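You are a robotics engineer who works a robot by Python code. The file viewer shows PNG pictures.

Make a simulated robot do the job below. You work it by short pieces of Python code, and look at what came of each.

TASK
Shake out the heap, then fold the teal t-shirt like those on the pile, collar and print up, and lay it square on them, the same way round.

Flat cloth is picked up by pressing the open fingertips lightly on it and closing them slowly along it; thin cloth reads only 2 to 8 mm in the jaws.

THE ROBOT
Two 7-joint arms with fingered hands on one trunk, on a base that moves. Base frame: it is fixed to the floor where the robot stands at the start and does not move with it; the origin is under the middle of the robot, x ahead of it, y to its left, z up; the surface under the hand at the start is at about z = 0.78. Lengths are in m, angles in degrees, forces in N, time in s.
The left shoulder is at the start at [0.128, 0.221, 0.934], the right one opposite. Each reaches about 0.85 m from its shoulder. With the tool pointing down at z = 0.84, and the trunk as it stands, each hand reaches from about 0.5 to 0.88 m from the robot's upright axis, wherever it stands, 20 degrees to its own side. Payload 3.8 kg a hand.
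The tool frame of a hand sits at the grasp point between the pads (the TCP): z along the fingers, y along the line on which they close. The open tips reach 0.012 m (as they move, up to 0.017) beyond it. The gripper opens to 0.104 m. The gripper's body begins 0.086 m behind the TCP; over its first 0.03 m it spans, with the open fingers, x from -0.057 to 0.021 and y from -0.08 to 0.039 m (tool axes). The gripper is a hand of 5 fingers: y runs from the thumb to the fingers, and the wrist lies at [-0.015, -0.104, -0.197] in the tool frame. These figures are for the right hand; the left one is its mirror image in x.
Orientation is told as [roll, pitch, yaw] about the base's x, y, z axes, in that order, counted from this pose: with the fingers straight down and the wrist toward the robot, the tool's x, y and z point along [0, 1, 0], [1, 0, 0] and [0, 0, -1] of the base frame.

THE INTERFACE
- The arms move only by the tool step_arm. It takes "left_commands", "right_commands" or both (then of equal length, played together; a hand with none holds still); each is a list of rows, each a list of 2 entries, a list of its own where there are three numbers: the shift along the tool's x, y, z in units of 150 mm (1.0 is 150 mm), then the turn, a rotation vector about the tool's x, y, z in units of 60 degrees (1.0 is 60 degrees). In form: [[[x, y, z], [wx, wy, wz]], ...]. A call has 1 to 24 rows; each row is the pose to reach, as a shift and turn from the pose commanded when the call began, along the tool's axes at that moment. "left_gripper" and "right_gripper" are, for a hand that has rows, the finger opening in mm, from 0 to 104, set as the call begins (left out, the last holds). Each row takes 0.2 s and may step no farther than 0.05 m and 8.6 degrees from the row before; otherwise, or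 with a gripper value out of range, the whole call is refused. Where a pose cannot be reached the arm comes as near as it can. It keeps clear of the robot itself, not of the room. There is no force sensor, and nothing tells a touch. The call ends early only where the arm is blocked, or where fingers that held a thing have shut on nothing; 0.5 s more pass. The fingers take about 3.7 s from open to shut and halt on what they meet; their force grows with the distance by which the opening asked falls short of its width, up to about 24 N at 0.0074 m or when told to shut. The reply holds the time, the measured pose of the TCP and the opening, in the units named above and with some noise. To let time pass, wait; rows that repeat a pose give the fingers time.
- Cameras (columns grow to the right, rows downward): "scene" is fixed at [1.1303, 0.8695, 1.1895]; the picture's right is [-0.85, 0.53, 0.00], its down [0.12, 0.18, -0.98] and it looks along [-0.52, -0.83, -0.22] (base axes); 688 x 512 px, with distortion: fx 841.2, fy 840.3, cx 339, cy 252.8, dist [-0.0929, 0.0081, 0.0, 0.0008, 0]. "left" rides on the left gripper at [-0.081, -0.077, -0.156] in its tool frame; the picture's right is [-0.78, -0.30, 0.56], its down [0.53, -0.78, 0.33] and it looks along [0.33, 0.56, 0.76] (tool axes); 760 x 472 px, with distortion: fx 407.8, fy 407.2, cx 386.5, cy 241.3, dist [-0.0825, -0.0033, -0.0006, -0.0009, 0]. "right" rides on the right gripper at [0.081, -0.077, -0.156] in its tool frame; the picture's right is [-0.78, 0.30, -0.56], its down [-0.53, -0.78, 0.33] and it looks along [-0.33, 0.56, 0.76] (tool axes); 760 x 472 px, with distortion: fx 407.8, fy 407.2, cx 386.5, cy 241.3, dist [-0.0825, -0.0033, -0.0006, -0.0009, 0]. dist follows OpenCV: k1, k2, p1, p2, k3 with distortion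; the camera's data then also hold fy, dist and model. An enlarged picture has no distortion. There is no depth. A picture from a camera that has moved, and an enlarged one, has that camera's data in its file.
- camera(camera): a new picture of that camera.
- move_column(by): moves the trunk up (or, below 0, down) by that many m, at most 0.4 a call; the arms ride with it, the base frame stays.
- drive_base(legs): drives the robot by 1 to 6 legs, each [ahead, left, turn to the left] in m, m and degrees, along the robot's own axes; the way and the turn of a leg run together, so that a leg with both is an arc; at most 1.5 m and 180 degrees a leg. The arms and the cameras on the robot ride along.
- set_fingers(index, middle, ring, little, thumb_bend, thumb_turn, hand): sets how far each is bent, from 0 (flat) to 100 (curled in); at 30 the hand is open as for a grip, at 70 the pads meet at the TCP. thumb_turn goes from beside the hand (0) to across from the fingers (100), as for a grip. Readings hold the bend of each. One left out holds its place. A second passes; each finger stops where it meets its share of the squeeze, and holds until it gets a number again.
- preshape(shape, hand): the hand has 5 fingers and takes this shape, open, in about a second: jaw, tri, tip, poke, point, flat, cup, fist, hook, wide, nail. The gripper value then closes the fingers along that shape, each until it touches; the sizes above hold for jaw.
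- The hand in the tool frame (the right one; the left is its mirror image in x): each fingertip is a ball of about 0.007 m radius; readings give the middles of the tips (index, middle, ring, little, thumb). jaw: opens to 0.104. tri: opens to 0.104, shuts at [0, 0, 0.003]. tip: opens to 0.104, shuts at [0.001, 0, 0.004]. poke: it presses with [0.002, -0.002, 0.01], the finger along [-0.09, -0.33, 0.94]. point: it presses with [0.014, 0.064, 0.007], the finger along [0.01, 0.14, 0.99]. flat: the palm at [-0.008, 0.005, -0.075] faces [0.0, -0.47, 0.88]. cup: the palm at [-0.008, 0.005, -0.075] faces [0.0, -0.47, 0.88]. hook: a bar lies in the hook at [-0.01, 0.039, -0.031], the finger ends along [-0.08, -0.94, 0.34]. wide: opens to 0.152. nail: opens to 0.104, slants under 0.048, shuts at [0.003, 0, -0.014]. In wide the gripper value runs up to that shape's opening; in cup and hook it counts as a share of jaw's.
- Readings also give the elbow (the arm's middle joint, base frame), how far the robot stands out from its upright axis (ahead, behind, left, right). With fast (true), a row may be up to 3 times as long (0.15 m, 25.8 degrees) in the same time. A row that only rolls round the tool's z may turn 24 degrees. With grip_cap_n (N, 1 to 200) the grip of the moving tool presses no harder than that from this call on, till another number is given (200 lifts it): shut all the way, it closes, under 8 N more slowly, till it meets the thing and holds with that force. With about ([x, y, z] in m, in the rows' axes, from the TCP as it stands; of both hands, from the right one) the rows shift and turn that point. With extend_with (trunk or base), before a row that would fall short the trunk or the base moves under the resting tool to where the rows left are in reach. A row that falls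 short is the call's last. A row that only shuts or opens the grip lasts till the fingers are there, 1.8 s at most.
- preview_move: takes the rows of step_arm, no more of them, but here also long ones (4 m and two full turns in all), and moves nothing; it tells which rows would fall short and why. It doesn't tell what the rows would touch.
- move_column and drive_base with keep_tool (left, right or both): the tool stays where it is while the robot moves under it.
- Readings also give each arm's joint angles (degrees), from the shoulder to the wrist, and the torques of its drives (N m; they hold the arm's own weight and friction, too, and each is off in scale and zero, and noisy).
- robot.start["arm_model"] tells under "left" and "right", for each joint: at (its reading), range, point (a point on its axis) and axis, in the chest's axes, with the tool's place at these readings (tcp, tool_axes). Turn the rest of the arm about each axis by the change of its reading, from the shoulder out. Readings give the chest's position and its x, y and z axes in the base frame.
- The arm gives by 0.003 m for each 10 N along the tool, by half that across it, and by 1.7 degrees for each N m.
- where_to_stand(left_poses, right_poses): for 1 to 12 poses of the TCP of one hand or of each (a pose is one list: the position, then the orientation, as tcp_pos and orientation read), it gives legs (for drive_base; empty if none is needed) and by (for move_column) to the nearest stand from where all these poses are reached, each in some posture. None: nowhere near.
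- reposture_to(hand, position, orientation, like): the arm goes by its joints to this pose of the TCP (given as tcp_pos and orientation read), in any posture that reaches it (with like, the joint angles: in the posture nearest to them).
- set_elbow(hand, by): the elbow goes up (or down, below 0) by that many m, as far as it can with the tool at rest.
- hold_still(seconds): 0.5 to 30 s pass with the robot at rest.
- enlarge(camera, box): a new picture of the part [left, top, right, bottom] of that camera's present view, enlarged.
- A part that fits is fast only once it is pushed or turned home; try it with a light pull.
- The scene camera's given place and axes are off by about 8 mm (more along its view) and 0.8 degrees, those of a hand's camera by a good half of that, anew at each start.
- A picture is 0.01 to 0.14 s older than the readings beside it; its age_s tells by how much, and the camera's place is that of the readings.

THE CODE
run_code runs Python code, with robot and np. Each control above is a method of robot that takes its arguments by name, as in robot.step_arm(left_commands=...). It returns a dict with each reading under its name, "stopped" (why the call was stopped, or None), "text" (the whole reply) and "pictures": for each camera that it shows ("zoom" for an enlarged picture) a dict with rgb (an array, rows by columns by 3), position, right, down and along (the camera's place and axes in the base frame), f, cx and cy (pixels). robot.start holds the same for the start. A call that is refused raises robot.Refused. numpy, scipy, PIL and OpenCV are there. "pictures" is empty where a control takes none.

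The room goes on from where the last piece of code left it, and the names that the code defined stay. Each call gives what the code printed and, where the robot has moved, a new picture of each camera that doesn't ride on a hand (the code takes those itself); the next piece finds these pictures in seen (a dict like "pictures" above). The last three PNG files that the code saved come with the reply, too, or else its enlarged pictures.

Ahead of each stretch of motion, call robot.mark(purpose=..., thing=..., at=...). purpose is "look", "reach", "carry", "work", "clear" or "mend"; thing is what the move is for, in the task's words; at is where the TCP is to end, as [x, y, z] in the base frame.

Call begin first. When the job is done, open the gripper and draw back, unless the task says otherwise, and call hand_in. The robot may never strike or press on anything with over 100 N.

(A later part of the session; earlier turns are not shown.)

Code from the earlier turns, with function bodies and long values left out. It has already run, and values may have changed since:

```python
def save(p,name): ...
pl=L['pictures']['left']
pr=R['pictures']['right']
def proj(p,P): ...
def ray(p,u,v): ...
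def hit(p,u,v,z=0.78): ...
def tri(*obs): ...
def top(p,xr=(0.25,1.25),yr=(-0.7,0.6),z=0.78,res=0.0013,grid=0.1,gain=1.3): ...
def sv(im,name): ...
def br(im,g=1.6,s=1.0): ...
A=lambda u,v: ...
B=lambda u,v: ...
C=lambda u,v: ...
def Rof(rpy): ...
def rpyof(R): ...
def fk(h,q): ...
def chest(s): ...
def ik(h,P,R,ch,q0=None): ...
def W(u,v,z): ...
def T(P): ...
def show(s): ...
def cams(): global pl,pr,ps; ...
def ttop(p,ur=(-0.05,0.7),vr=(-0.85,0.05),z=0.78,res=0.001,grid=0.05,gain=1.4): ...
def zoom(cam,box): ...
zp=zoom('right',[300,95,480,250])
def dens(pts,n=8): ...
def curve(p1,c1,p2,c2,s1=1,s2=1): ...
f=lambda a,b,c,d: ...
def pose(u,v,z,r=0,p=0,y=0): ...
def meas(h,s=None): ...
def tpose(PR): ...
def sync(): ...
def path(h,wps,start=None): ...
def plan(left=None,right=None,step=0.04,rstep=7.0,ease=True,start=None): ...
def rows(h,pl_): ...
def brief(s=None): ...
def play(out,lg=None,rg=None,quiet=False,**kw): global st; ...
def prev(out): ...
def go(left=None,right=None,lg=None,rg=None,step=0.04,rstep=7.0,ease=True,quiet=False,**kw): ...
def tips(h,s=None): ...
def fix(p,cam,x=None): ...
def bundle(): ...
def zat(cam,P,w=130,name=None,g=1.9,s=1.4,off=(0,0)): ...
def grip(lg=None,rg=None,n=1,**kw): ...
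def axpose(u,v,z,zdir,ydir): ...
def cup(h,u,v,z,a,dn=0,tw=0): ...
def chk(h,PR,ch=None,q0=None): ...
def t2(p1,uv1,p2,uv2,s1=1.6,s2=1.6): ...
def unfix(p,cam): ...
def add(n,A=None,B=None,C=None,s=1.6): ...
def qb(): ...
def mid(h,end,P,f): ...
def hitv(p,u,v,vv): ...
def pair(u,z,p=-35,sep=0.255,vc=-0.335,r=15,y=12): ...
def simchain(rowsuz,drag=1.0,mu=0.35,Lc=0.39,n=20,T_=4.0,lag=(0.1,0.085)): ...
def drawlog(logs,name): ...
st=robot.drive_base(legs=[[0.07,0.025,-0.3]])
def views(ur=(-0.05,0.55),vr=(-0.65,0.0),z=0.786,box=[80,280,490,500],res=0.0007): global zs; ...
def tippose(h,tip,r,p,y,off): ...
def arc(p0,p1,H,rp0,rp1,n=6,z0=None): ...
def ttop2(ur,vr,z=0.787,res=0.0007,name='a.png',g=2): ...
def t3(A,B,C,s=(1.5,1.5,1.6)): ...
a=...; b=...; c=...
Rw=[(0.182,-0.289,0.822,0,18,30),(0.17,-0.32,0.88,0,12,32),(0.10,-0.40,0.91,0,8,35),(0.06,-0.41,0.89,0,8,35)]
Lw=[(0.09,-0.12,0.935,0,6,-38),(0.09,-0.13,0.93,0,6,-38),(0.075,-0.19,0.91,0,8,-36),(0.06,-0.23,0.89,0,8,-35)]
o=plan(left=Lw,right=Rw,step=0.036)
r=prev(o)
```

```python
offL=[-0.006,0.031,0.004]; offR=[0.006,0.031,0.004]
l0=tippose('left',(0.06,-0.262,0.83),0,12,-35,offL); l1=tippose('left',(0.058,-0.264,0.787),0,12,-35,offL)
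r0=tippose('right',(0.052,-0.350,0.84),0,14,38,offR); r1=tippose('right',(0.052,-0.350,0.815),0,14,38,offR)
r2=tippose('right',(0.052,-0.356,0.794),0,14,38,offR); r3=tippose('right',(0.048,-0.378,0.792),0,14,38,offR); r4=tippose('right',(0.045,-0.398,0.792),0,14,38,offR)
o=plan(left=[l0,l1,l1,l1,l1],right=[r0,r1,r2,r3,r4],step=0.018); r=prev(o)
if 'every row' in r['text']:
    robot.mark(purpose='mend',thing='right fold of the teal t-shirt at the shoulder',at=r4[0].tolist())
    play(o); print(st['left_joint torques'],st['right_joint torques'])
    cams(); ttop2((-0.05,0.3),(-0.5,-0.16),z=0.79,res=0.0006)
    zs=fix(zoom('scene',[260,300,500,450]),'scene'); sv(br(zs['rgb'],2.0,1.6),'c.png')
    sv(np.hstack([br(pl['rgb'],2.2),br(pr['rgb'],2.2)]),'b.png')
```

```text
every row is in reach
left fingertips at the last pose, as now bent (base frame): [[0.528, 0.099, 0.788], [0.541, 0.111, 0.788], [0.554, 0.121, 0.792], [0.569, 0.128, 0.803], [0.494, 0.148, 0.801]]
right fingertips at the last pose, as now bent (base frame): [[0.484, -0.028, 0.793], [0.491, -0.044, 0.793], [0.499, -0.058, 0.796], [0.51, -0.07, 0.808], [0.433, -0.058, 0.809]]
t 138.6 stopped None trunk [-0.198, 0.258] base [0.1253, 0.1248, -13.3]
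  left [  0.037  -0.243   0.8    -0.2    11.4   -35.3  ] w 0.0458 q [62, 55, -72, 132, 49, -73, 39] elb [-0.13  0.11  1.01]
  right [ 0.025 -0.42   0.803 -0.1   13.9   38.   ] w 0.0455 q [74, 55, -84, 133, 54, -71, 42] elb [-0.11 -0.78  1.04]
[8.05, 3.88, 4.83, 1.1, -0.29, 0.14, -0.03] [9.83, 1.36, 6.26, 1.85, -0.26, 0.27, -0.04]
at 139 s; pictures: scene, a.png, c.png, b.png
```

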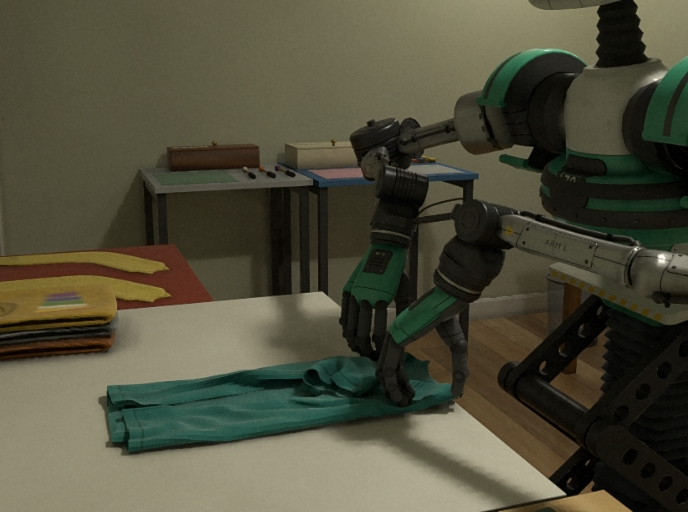

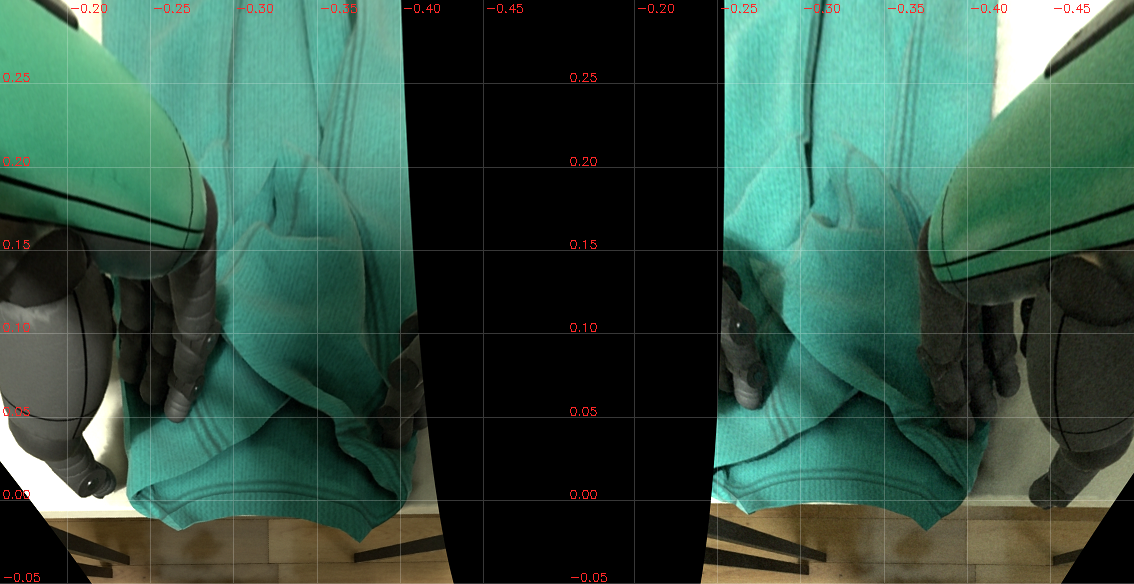

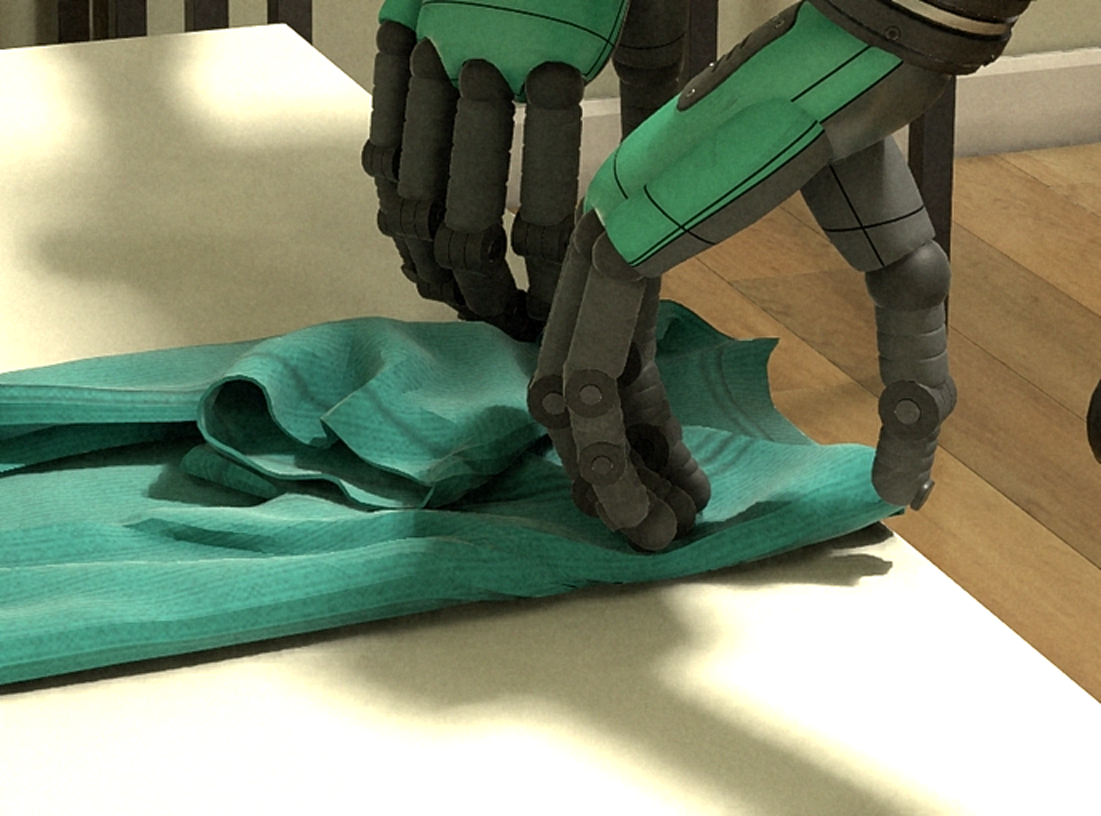

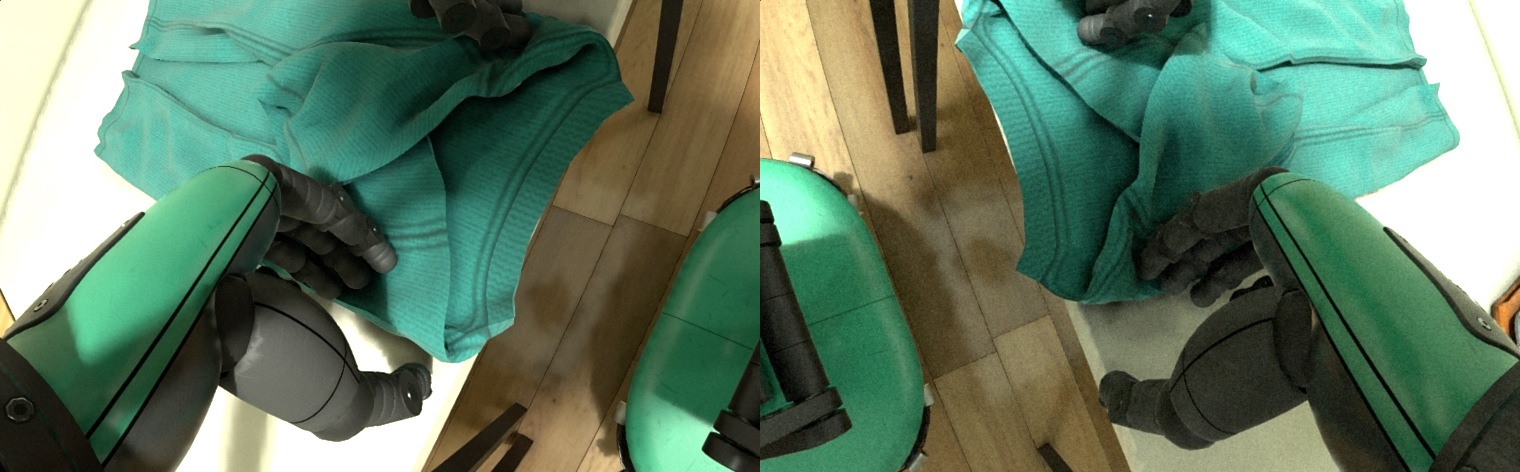

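```python
Lw=[(0.033,-0.244,0.825,0,9,-35),(0.017,-0.252,0.818,0,0,-35),(0.012,-0.254,0.789,0,-4,-35)]
Rw=[(0.024,-0.416,0.83,0,10,37),(0.014,-0.392,0.822,0,0,35),(0.011,-0.388,0.789,0,-4,35)]
o=plan(left=Lw,right=Rw,step=0.018); r=prev(o)
if 'every row' in r['text']:
    robot.mark(purpose='reach',thing='shoulder corners of the teal t-shirt',at=W(0.011,-0.388,0.789).tolist())
    play(o); print(st['left_joint torques'],st['right_joint torques'])
    cams(); zs=fix(zoom('scene',[260,300,500,450]),'scene'); sv(br(zs['rgb'],2.0,1.4),'c.png')
    sv(np.hstack([br(pl['rgb'],2.2),br(pr['rgb'],2.2)]),'b.png')
```

```text
every row is in reach
left fingertips at the last pose, as now bent (base frame): [[0.501, 0.093, 0.788], [0.516, 0.105, 0.788], [0.527, 0.114, 0.792], [0.539, 0.124, 0.804], [0.466, 0.142, 0.784]]
right fingertips at the last pose, as now bent (base frame): [[0.48, 0.006, 0.788], [0.487, -0.009, 0.788], [0.493, -0.024, 0.792], [0.5, -0.038, 0.804], [0.425, -0.021, 0.784]]
t 140.4 stopped None trunk [-0.198, 0.258] base [0.1253, 0.1248, -13.3]
  left [  0.012  -0.255   0.791   0.1    -4.5   -35.   ] w 0.0467 q [52, 64, -76, 143, 23, -58, 51] elb [-0.18  0.14  1.01]
  right [ 0.011 -0.387  0.792 -0.2   -4.4   35.1  ] w 0.0455 q [65, 59, -89, 142, 21, -62, 59] elb [-0.14 -0.79  1.02]
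[5.48, 4.75, 3.4, 2.36, -0.1, 0.34, -0.03] [6.11, 3.09, 3.79, 2.76, -0.19, 0.24, -0.01]
at 140 s; pictures: scene, c.png, b.png
```

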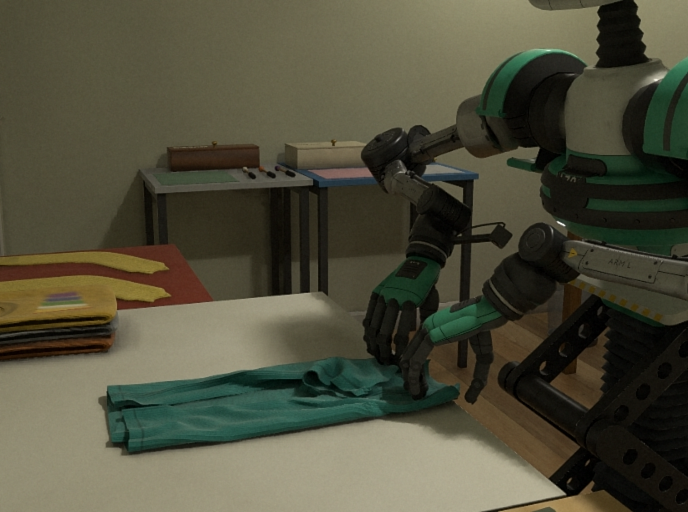

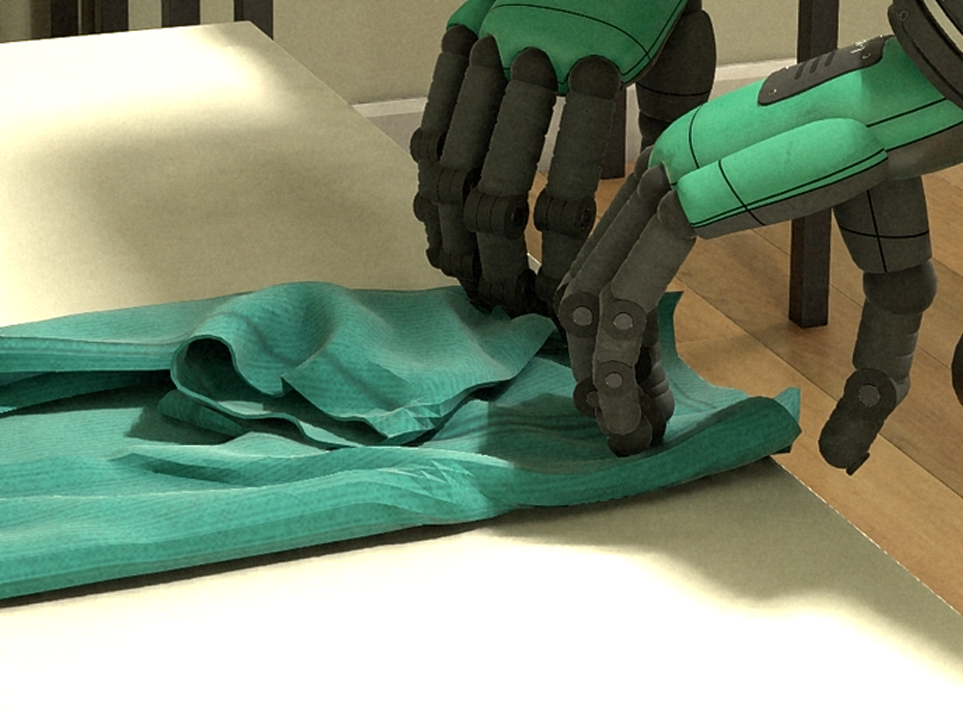

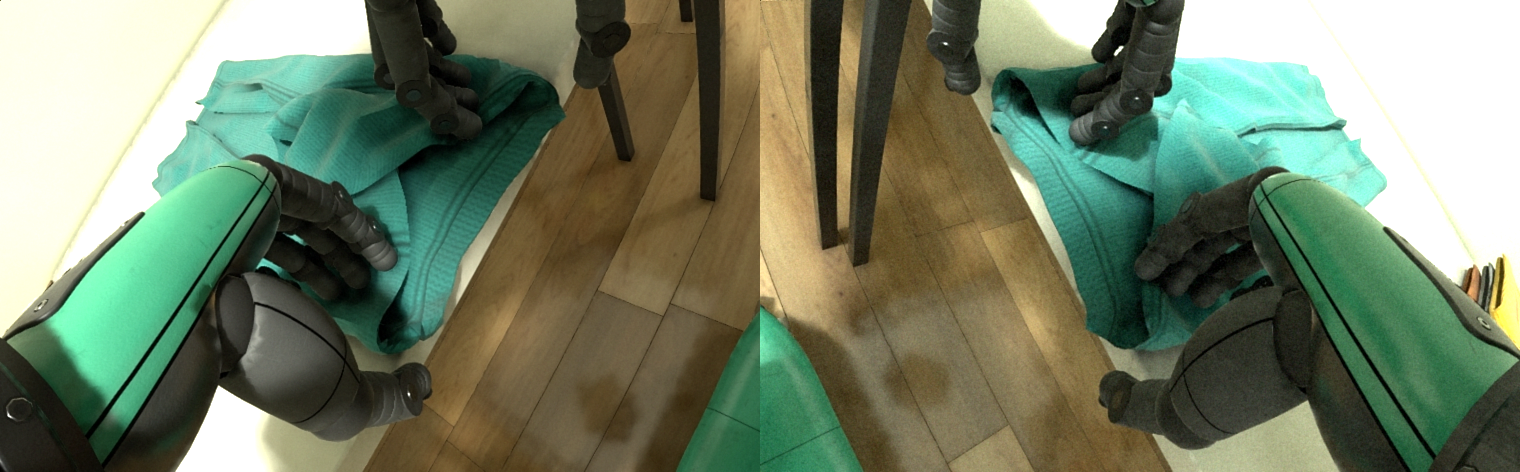

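```python
grip(lg=0,rg=0,quiet=True); print(st['left_fingertips'],st['right_fingertips'])
def P2(u,z,p,sep=0.136,vc=-0.321,y=35,r=0): return pair(u,z,p,sep,vc,r,y)
ws=[P2(0.018,0.815,3,0.134),P2(0.045,0.875,7),P2(0.09,0.925,4),P2(0.14,0.955,0)]
o=plan(left=[w[0] for w in ws],right=[w[1] for w in ws],step=0.028); r=prev(o)
if 'every row' in r['text']:
    robot.mark(purpose='work',thing='fold the teal t-shirt in half',at=W(0.378,-0.389,0.815).tolist())
    play(o)
    cams(); zs=fix(zoom('scene',[80,200,480,480]),'scene'); sv(br(zs['rgb'],2.0,1.5),'c.png')
    sv(np.hstack([br(pl['rgb'],2.2),br(pr['rgb'],2.2)]),'b.png')
```

```text
[[-0.0084, 0.0083, 0.0038], [0.0115, 0.0093, 0.0039], [0.0284, 0.0005, 0.0004], [0.0425, 0.0028, -0.0118], [0.0008, -0.0051, 0.0034]] [[0.0073, 0.0143, 0.0038], [-0.0108, 0.0149, 0.0032], [-0.0268, 0.0091, 0.0002], [-0.0431, 0.0117, -0.0119], [0.0001, 0.0018, 0.0014]]
every row is in reach
left fingertips at the last pose, as now bent (base frame): [[0.614, 0.081, 0.952], [0.626, 0.09, 0.952], [0.633, 0.108, 0.956], [0.645, 0.117, 0.968], [0.61, 0.095, 0.953]]
right fingertips at the last pose, as now bent (base frame): [[0.59, -0.03, 0.952], [0.597, -0.046, 0.953], [0.597, -0.063, 0.956], [0.606, -0.077, 0.968], [0.581, -0.041, 0.955]]
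t 146.2 stopped None trunk [-0.198, 0.258] base [0.1253, 0.1248, -13.3]
  left [  0.14   -0.253   0.956   0.2    -0.2   -35.2  ] w 0.0 q [78, 50, -60, 122, 65, -76, 31] elb [-0.08  0.1   1.05]
  right [ 0.14  -0.389  0.955 -0.     0.2   35.1  ] w 0.0044 q [87, 48, -70, 121, 66, -73, 37] elb [-0.07 -0.75  1.08]
at 146 s; pictures: scene, c.png, b.png
```

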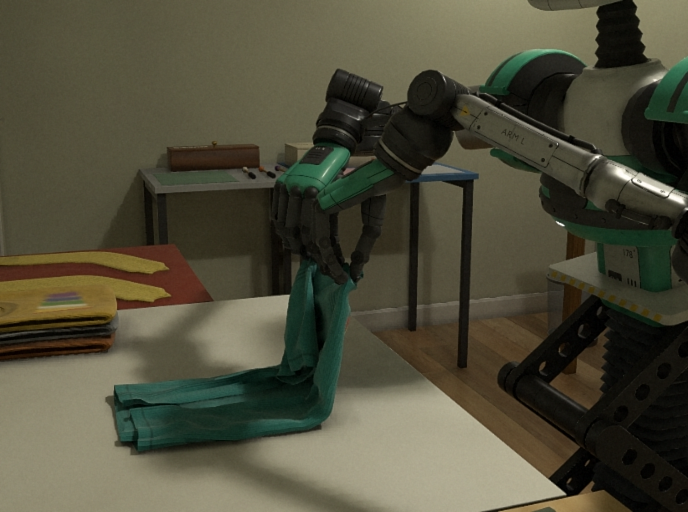

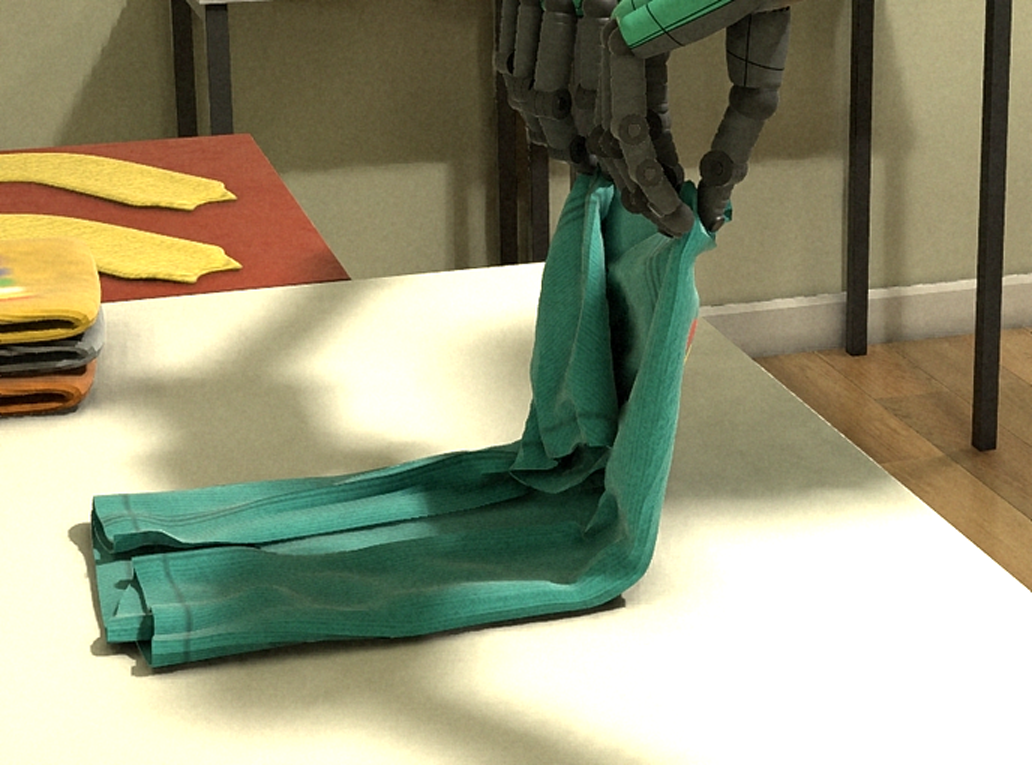

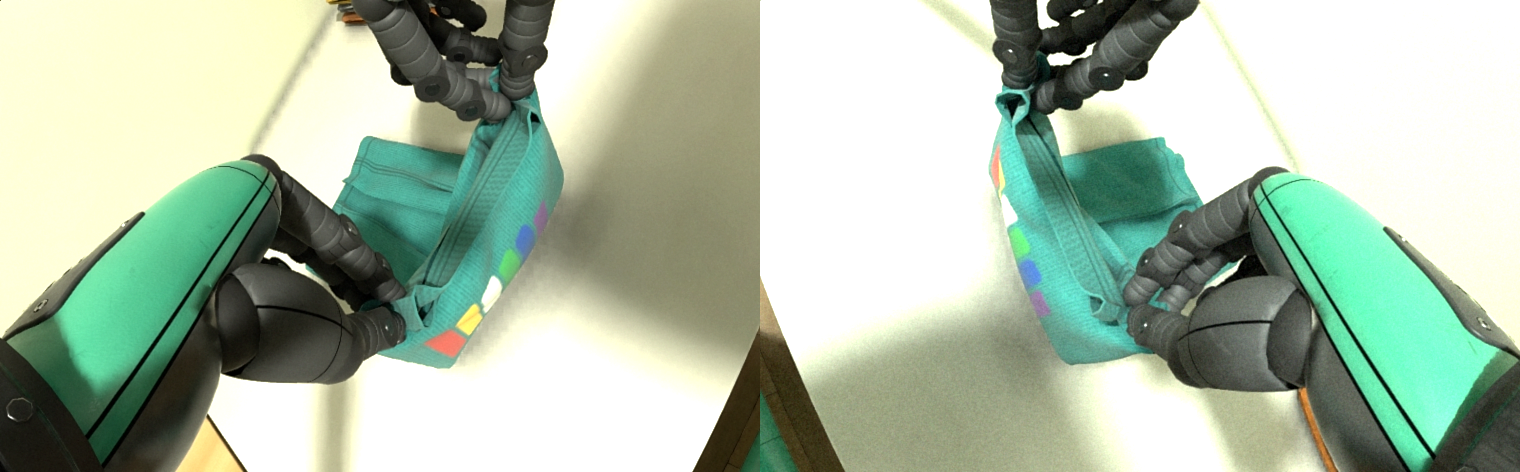

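```python
st=robot.drive_base(legs=[[0.06,0,0]]); sync(); brief(); print(T(np.r_[st['robot x, y, heading'][:2],0]))
ws=[P2(0.255,0.94,3),P2(0.315,0.90,7),P2(0.355,0.85,11),P2(0.368,0.826,13)]
o=plan(left=[w[0] for w in ws],right=[w[1] for w in ws],step=0.026); r=prev(o)
if 'every row' in r['text']:
    play(o)
    cams(); zs=fix(zoom('scene',[80,290,380,480]),'scene'); sv(br(zs['rgb'],2.0,1.6),'c.png')
    sv(np.hstack([br(pl['rgb'],2.0),br(pr['rgb'],2.0)]),'b.png'); ttop2((0.14,0.47),(-0.5,-0.16),z=0.795,res=0.0006)
```

```text
t 147.8 stopped None trunk [-0.199, 0.258] base [0.1844, 0.1119, -13.3]
  left [  0.197  -0.253   0.956   0.1    -0.1   -35.1  ] w 0.0 q [78, 50, -60, 122, 65, -76, 31] elb [-0.03  0.1   1.05]
  right [ 0.197 -0.388  0.957 -0.1    0.1   35.1  ] w 0.0044 q [87, 48, -70, 121, 66, -73, 37] elb [-0.01 -0.75  1.08]
[-0.2803 -0.3323  0.    ]
every row is in reach
left fingertips at the last pose, as now bent (base frame): [[0.837, 0.028, 0.819], [0.848, 0.037, 0.818], [0.856, 0.054, 0.825], [0.87, 0.06, 0.836], [0.833, 0.042, 0.823]]
right fingertips at the last pose, as now bent (base frame): [[0.811, -0.085, 0.818], [0.818, -0.102, 0.819], [0.821, -0.118, 0.823], [0.831, -0.131, 0.834], [0.804, -0.096, 0.824]]
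t 150.3 stopped None trunk [-0.199, 0.258] base [0.1848, 0.1118, -13.3]
  left [  0.37   -0.253   0.825   0.     13.2   -35.2  ] w 0.0 q [81, 20, -68, 60, 66, -70, 0] elb [ 0.05 -0.04  1.03]
  right [ 0.37  -0.389  0.825  0.2   13.    35.1  ] w 0.0044 q [85, 18, -76, 58, 71, -66, 4] elb [ 0.06 -0.62  1.05]
at 151 s; pictures: scene, c.png, b.png, a.png
```

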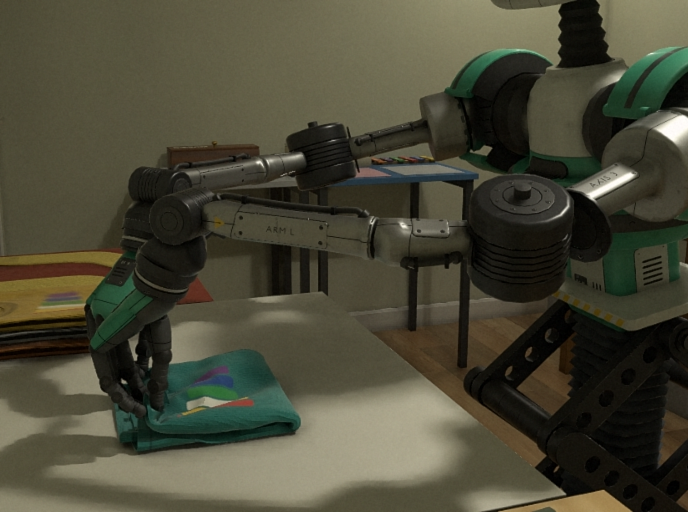

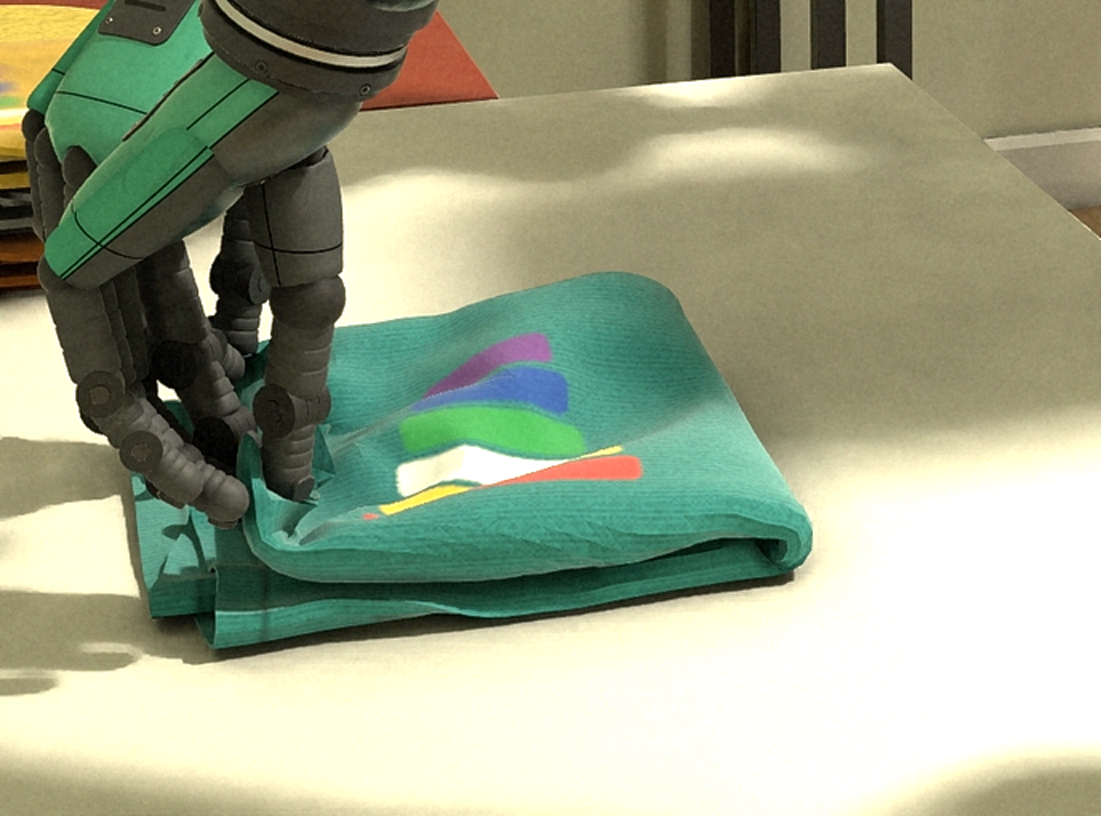

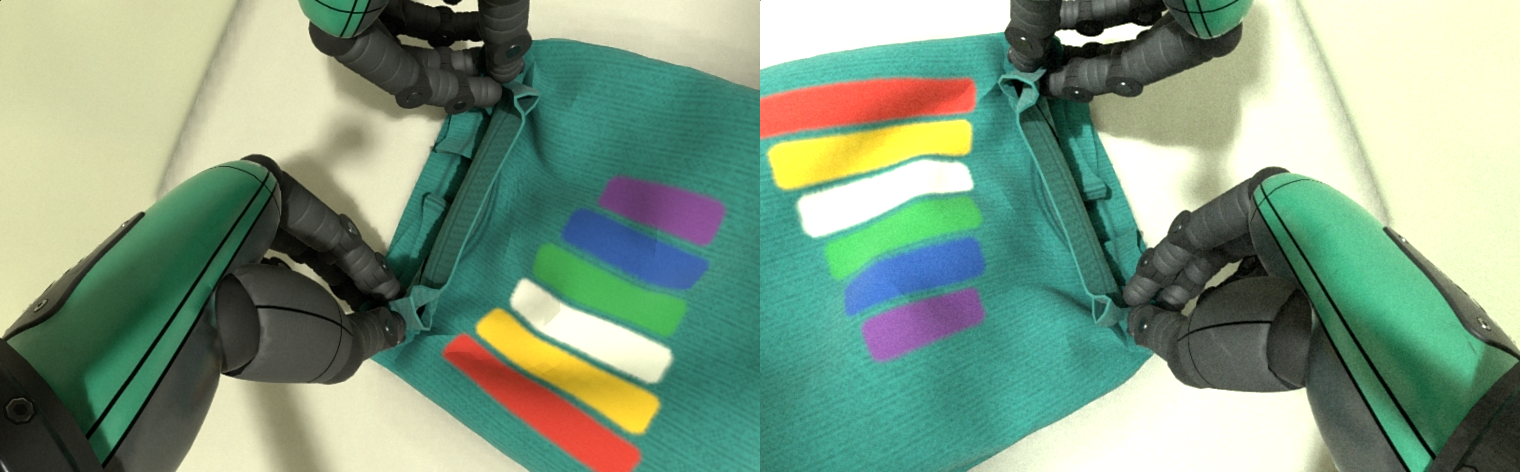

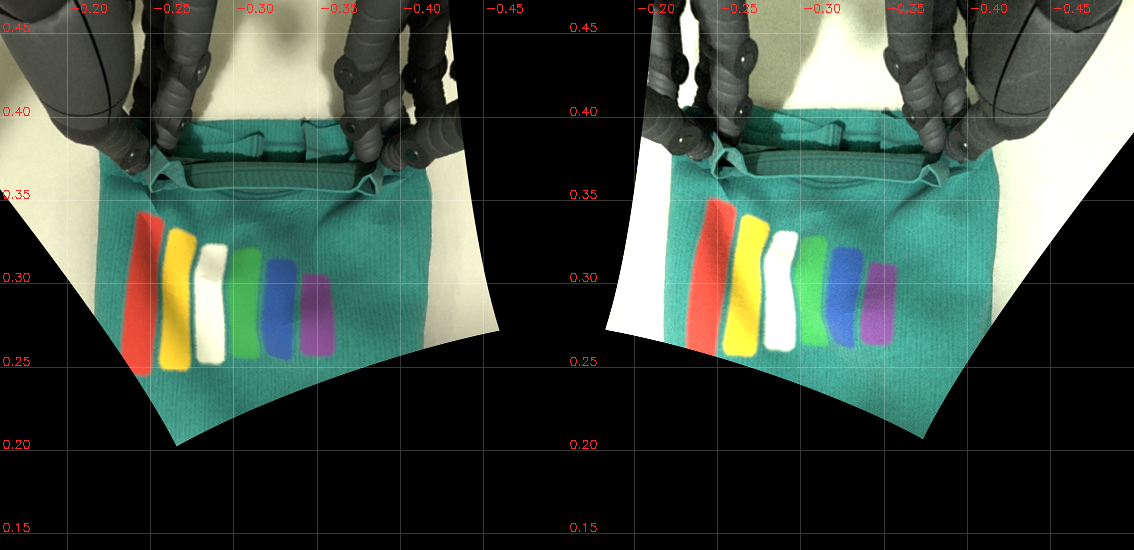

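```python
print(T(hit(zs,800/1.6,570/1.6,0.782)),T(hit(zs,215/1.6,648/1.6,0.78)),T(hit(zs,152/1.6,616/1.6,0.78)))
ws=[P2(0.382,0.818,16,0.138),P2(0.391,0.811,17,0.14)]
o=plan(left=[w[0] for w in ws],right=[w[1] for w in ws],step=0.01); r=prev(o)
if 'every row' in r['text']:
    play(o,quiet=True)
    robot.mark(purpose='clear',thing='collar end of the teal t-shirt',at=W(0.41,-0.39,0.85).tolist())
    grip(lg=42,rg=42)
    cams(); zs=fix(zoom('scene',[60,290,360,480]),'scene'); sv(br(zs['rgb'],2.0,1.6),'c.png')
    sv(np.hstack([br(pl['rgb'],2.0),br(pr['rgb'],2.0)]),'b.png')
```

```text
[ 0.2151 -0.2295  0.782 ] [ 0.3975 -0.2356  0.78  ] [ 0.4138 -0.2642  0.78  ]
every row is in reach
left fingertips at the last pose, as now bent (base frame): [[0.86, 0.025, 0.804], [0.871, 0.034, 0.803], [0.879, 0.051, 0.81], [0.894, 0.056, 0.821], [0.856, 0.038, 0.809]]
right fingertips at the last pose, as now bent (base frame): [[0.833, -0.093, 0.802], [0.84, -0.109, 0.803], [0.843, -0.125, 0.807], [0.854, -0.138, 0.818], [0.825, -0.103, 0.809]]
t 153.7 stopped None trunk [-0.199, 0.258] base [0.1849, 0.1118, -13.3]
  left [  0.392  -0.252   0.81    0.3    16.9   -35.2  ] w 0.0426 q [84, 10, -68, 41, 68, -70, -8] elb [ 0.06 -0.09  1.04]
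  right [ 0.393 -0.391  0.81   0.    17.1   35.1  ] w 0.0426 q [86, 7, -75, 37, 74, -67, -7] elb [ 0.07 -0.56  1.06]
at 154 s; pictures: scene, c.png, b.png
```

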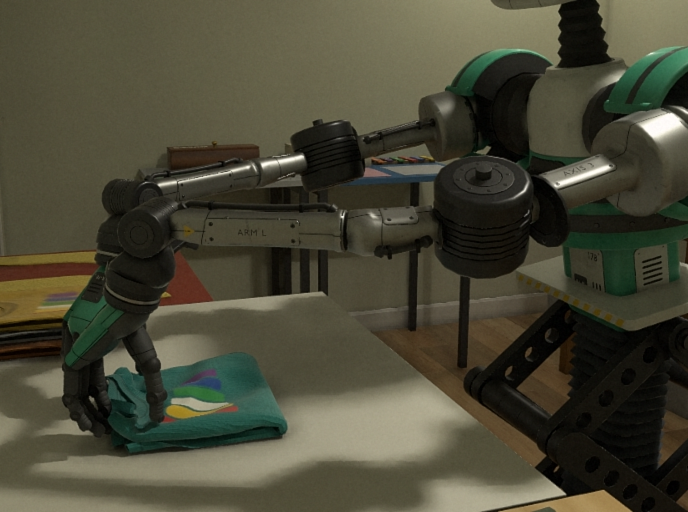

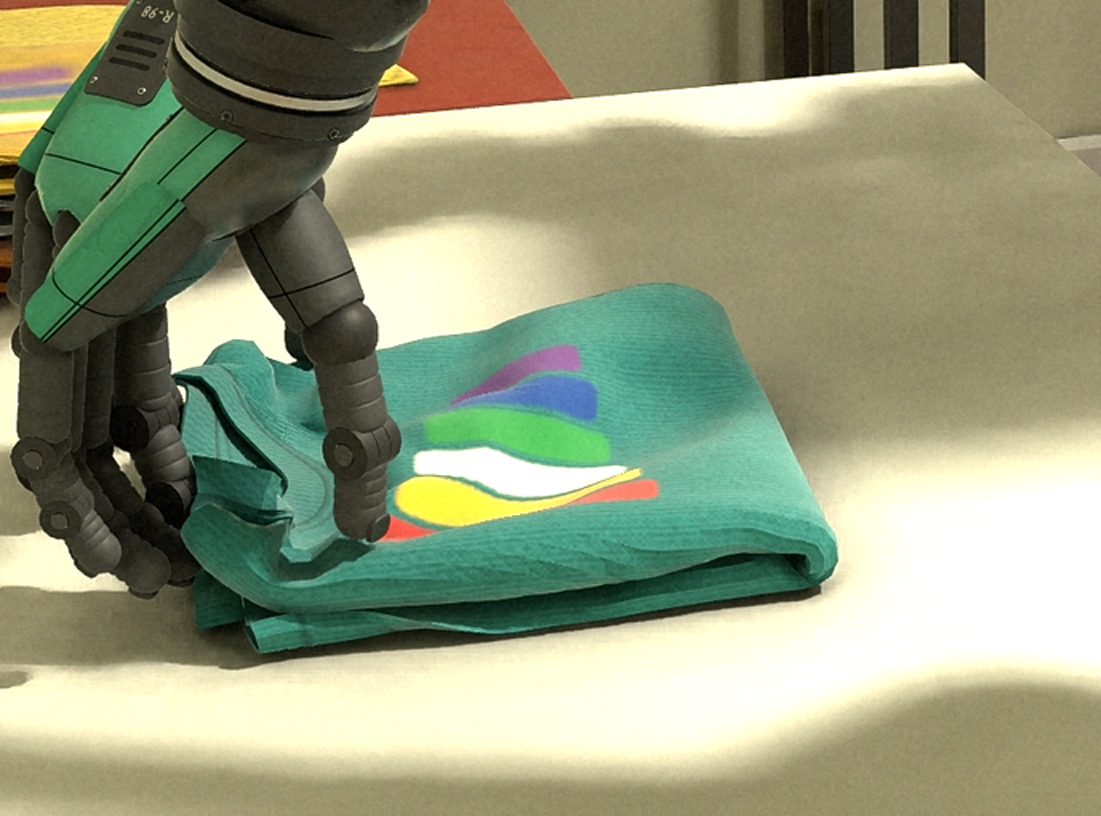

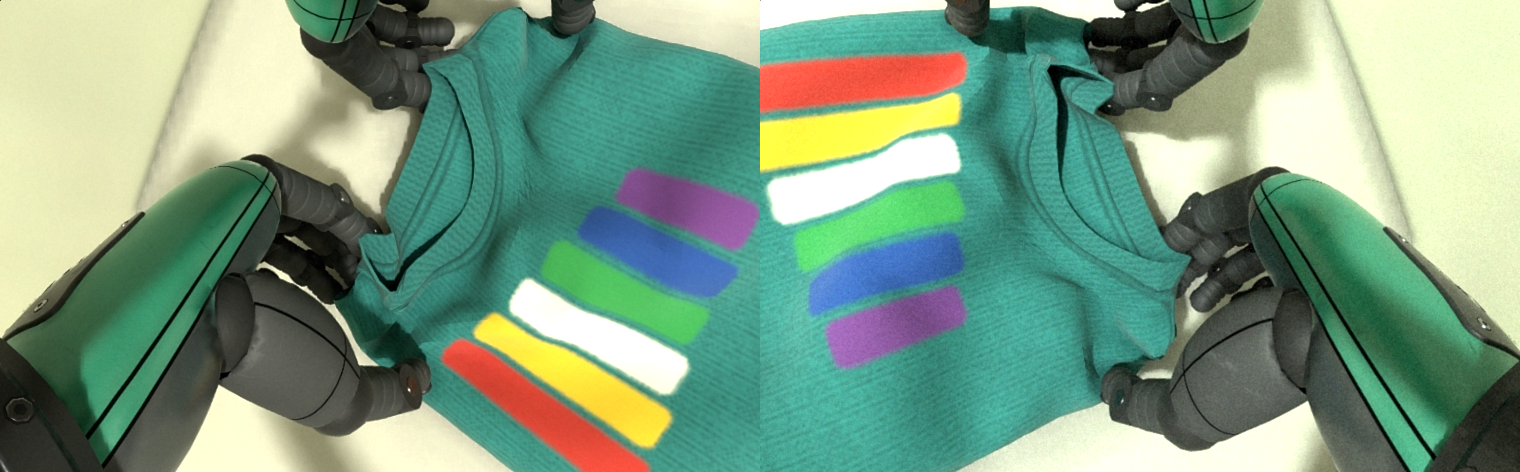

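```python
ws=[P2(0.41,0.812,9,0.138),P2(0.432,0.813,1,0.136),P2(0.436,0.85,-3,0.14),P2(0.39,0.90,-6,0.19,y=42),P2(0.35,0.91,-8,0.22,y=48)]
o1=plan(left=[w[0] for w in ws[:2]],right=[w[1] for w in ws[:2]],step=0.014)
o2=plan(left=[w[0] for w in ws[2:]],right=[w[1] for w in ws[2:]],step=0.03,start={h:o1[h][-1] for h in o1})
o={h:o1[h]+o2[h] for h in o1}; r=prev(o)
if 'every row' in r['text']:
    play(o)
    cams(); zs=fix(zoom('scene',[60,290,360,480]),'scene'); sv(br(zs['rgb'],2.0,1.6),'c.png')
    sv(np.hstack([br(pl['rgb'],2.0),br(pr['rgb'],2.0)]),'b.png'); ttop2((0.17,0.49),(-0.48,-0.16),z=0.8,res=0.0005)
```

```text
every row is in reach
left fingertips at the last pose, as now bent (base frame): [[0.835, 0.053, 0.909], [0.85, 0.061, 0.909], [0.865, 0.07, 0.913], [0.878, 0.076, 0.926], [0.813, 0.106, 0.902]]
right fingertips at the last pose, as now bent (base frame): [[0.795, -0.112, 0.909], [0.804, -0.126, 0.909], [0.814, -0.14, 0.913], [0.823, -0.152, 0.926], [0.751, -0.149, 0.902]]
t 156.3 stopped None trunk [-0.199, 0.258] base [0.1849, 0.1118, -13.3]
  left [  0.351  -0.211   0.91    0.     -8.1   -47.8  ] w 0.0426 q [74, 41, -56, 85, 79, -59, -14] elb [-0.    0.06  1.03]
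  right [ 0.351 -0.432  0.909 -0.1   -7.8   47.9  ] w 0.0428 q [80, 41, -66, 86, 81, -54, -9] elb [ 0.01 -0.73  1.05]
at 156 s; pictures: scene, c.png, b.png, a.png
```

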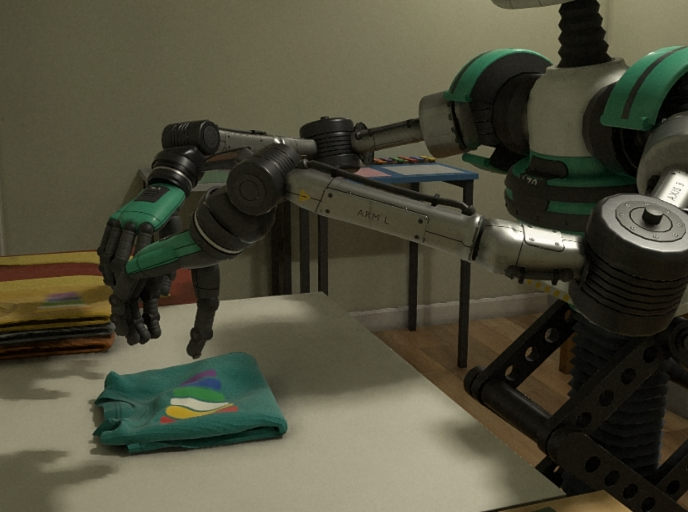

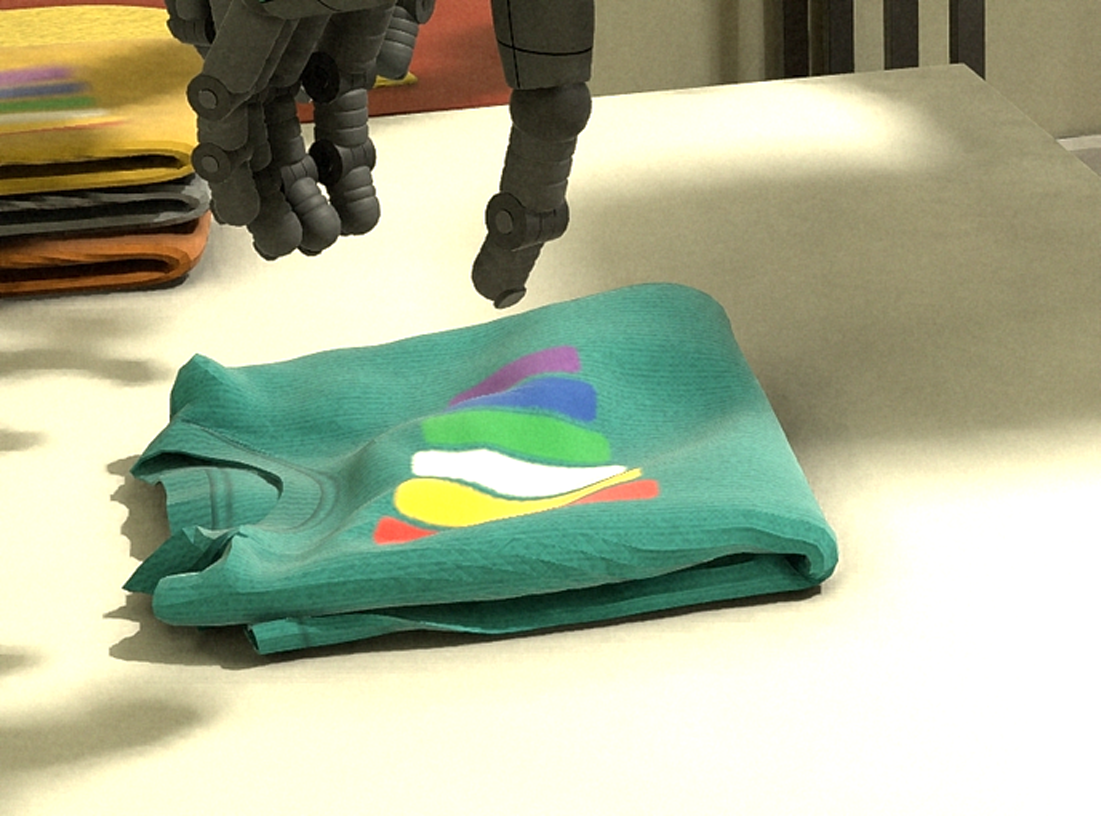

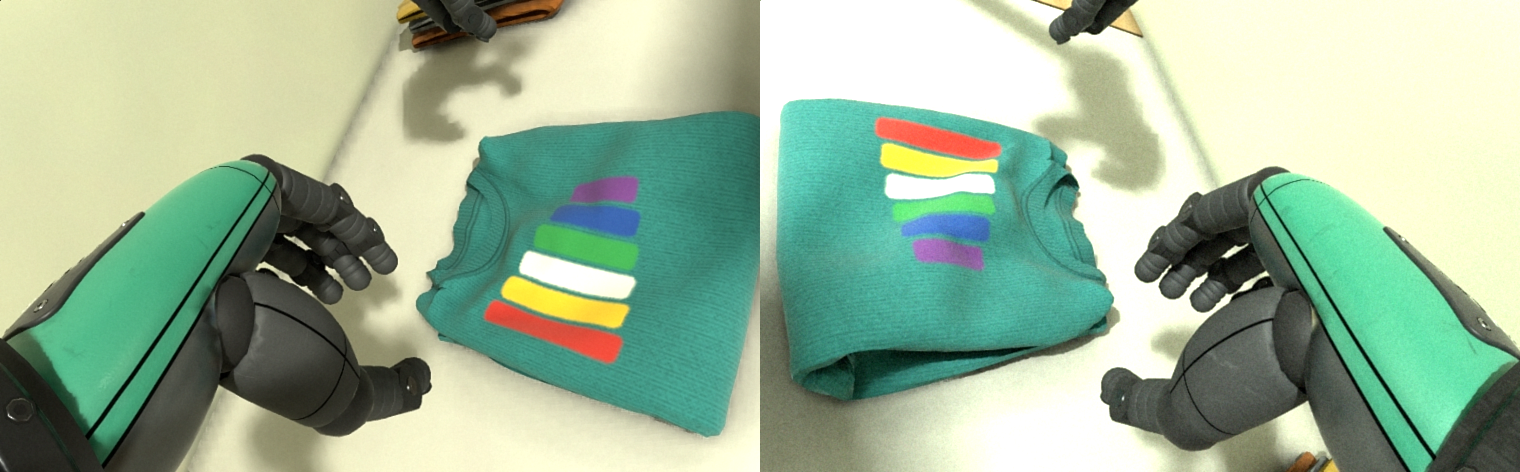

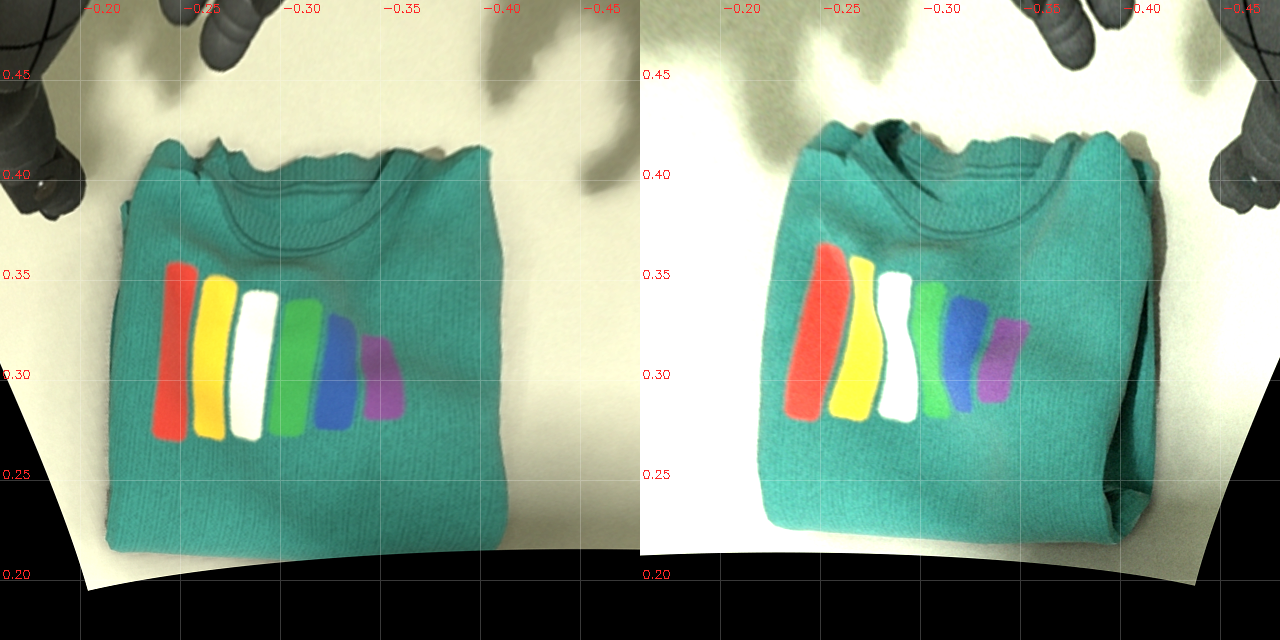

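```python
A_,B_=fix(pl,'left'),fix(pr,'right')
def t4(l,r_,s):
    ob=[]
    if l: ob.append((A_,*l))
    if r_: ob.append((B_,r_[0]-760,r_[1]))
    if s: ob.append((zs,s[0]/1.6,s[1]/1.6))
    X,e=tri(*ob); return T(X).round(3),e.round(3)
print('red near-in',t4((622,338),(875,136),(655,480)),'white far',t4((524,253),(994,192),(414,452)),'purple near',t4((636,178),(915,258),(574,347)),'purple far',t4((580,185),(983,270),None))
print('right shoulder',t4((483,137),(1112,303),(197,355)),'near right top',t4((730,113),(795,375),(660,285)),'hem left',t4((440,337),None,(252,630)))
for uv in [(520,379),(560,393),(620,412),(700,434)]: print('left edge',T(hit(A_,*uv,0.787)).round(3))
for uv in [(1107,330),(1040,353),(980,372),(900,394),(845,400)]: print('right edge',T(hit(B_,uv[0]-760,uv[1],0.785)).round(3))
for uv in [(1080,338),(1030,347),(980,349),(900,350)]: print('right upper edge',T(hit(B_,uv[0]-760,uv[1],0.80)).round(3))
# pile again with calibration
zp_=fix(zp,'right'); sv(ttop(zp_,(0.33,0.66),(-0.82,-0.54),z=0.84,res=0.0004,gain=1.7,grid=0.02),'a.png')
for by in (0,):
    for yv in (58,62,68):
        l,r_=pair(0.52,0.86,-35,0.13,-0.678,14,yv)
        print(yv,robot.where_to_stand(left_poses=[list(l[0])+list(rpyof(l[1]))],right_poses=[list(r_[0])+list(rpyof(r_[1]))])['text'].replace('\n',' '))
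```

```text
red near-in (array([ 0.275, -0.254,  0.808]), array([0.008, 0.002, 0.006])) white far (array([ 0.347, -0.298,  0.808]), array([0.007, 0.002, 0.005])) purple near (array([ 0.283, -0.35 ,  0.82 ]), array([0.006, 0.001, 0.005])) purple far (array([ 0.324, -0.356,  0.8  ]), array([0.005, 0.005]))
right shoulder (array([ 0.41 , -0.399,  0.813]), array([0.005, 0.002, 0.004])) near right top (array([ 0.232, -0.401,  0.82 ]), array([0.005, 0.012, 0.014])) hem left (array([ 0.403, -0.226,  0.787]), array([0.007, 0.007]))
left edge [ 0.326 -0.213  0.787]
left edge [ 0.299 -0.212  0.787]
left edge [ 0.264 -0.213  0.787]
left edge [ 0.224 -0.214  0.787]
right edge [ 0.419 -0.415  0.785]
right edge [ 0.358 -0.417  0.785]
right edge [ 0.315 -0.418  0.785]
right edge [ 0.268 -0.417  0.785]
right edge [ 0.24  -0.413  0.785]
right upper edge [ 0.383 -0.417  0.8  ]
right upper edge [ 0.345 -0.413  0.8  ]
right upper edge [ 0.313 -0.406  0.8  ]
right upper edge [ 0.27  -0.396  0.8  ]
58 legs: None by: None
62 legs: None by: None
68 legs: None by: None
at 156 s; pictures: scene, a.png
```

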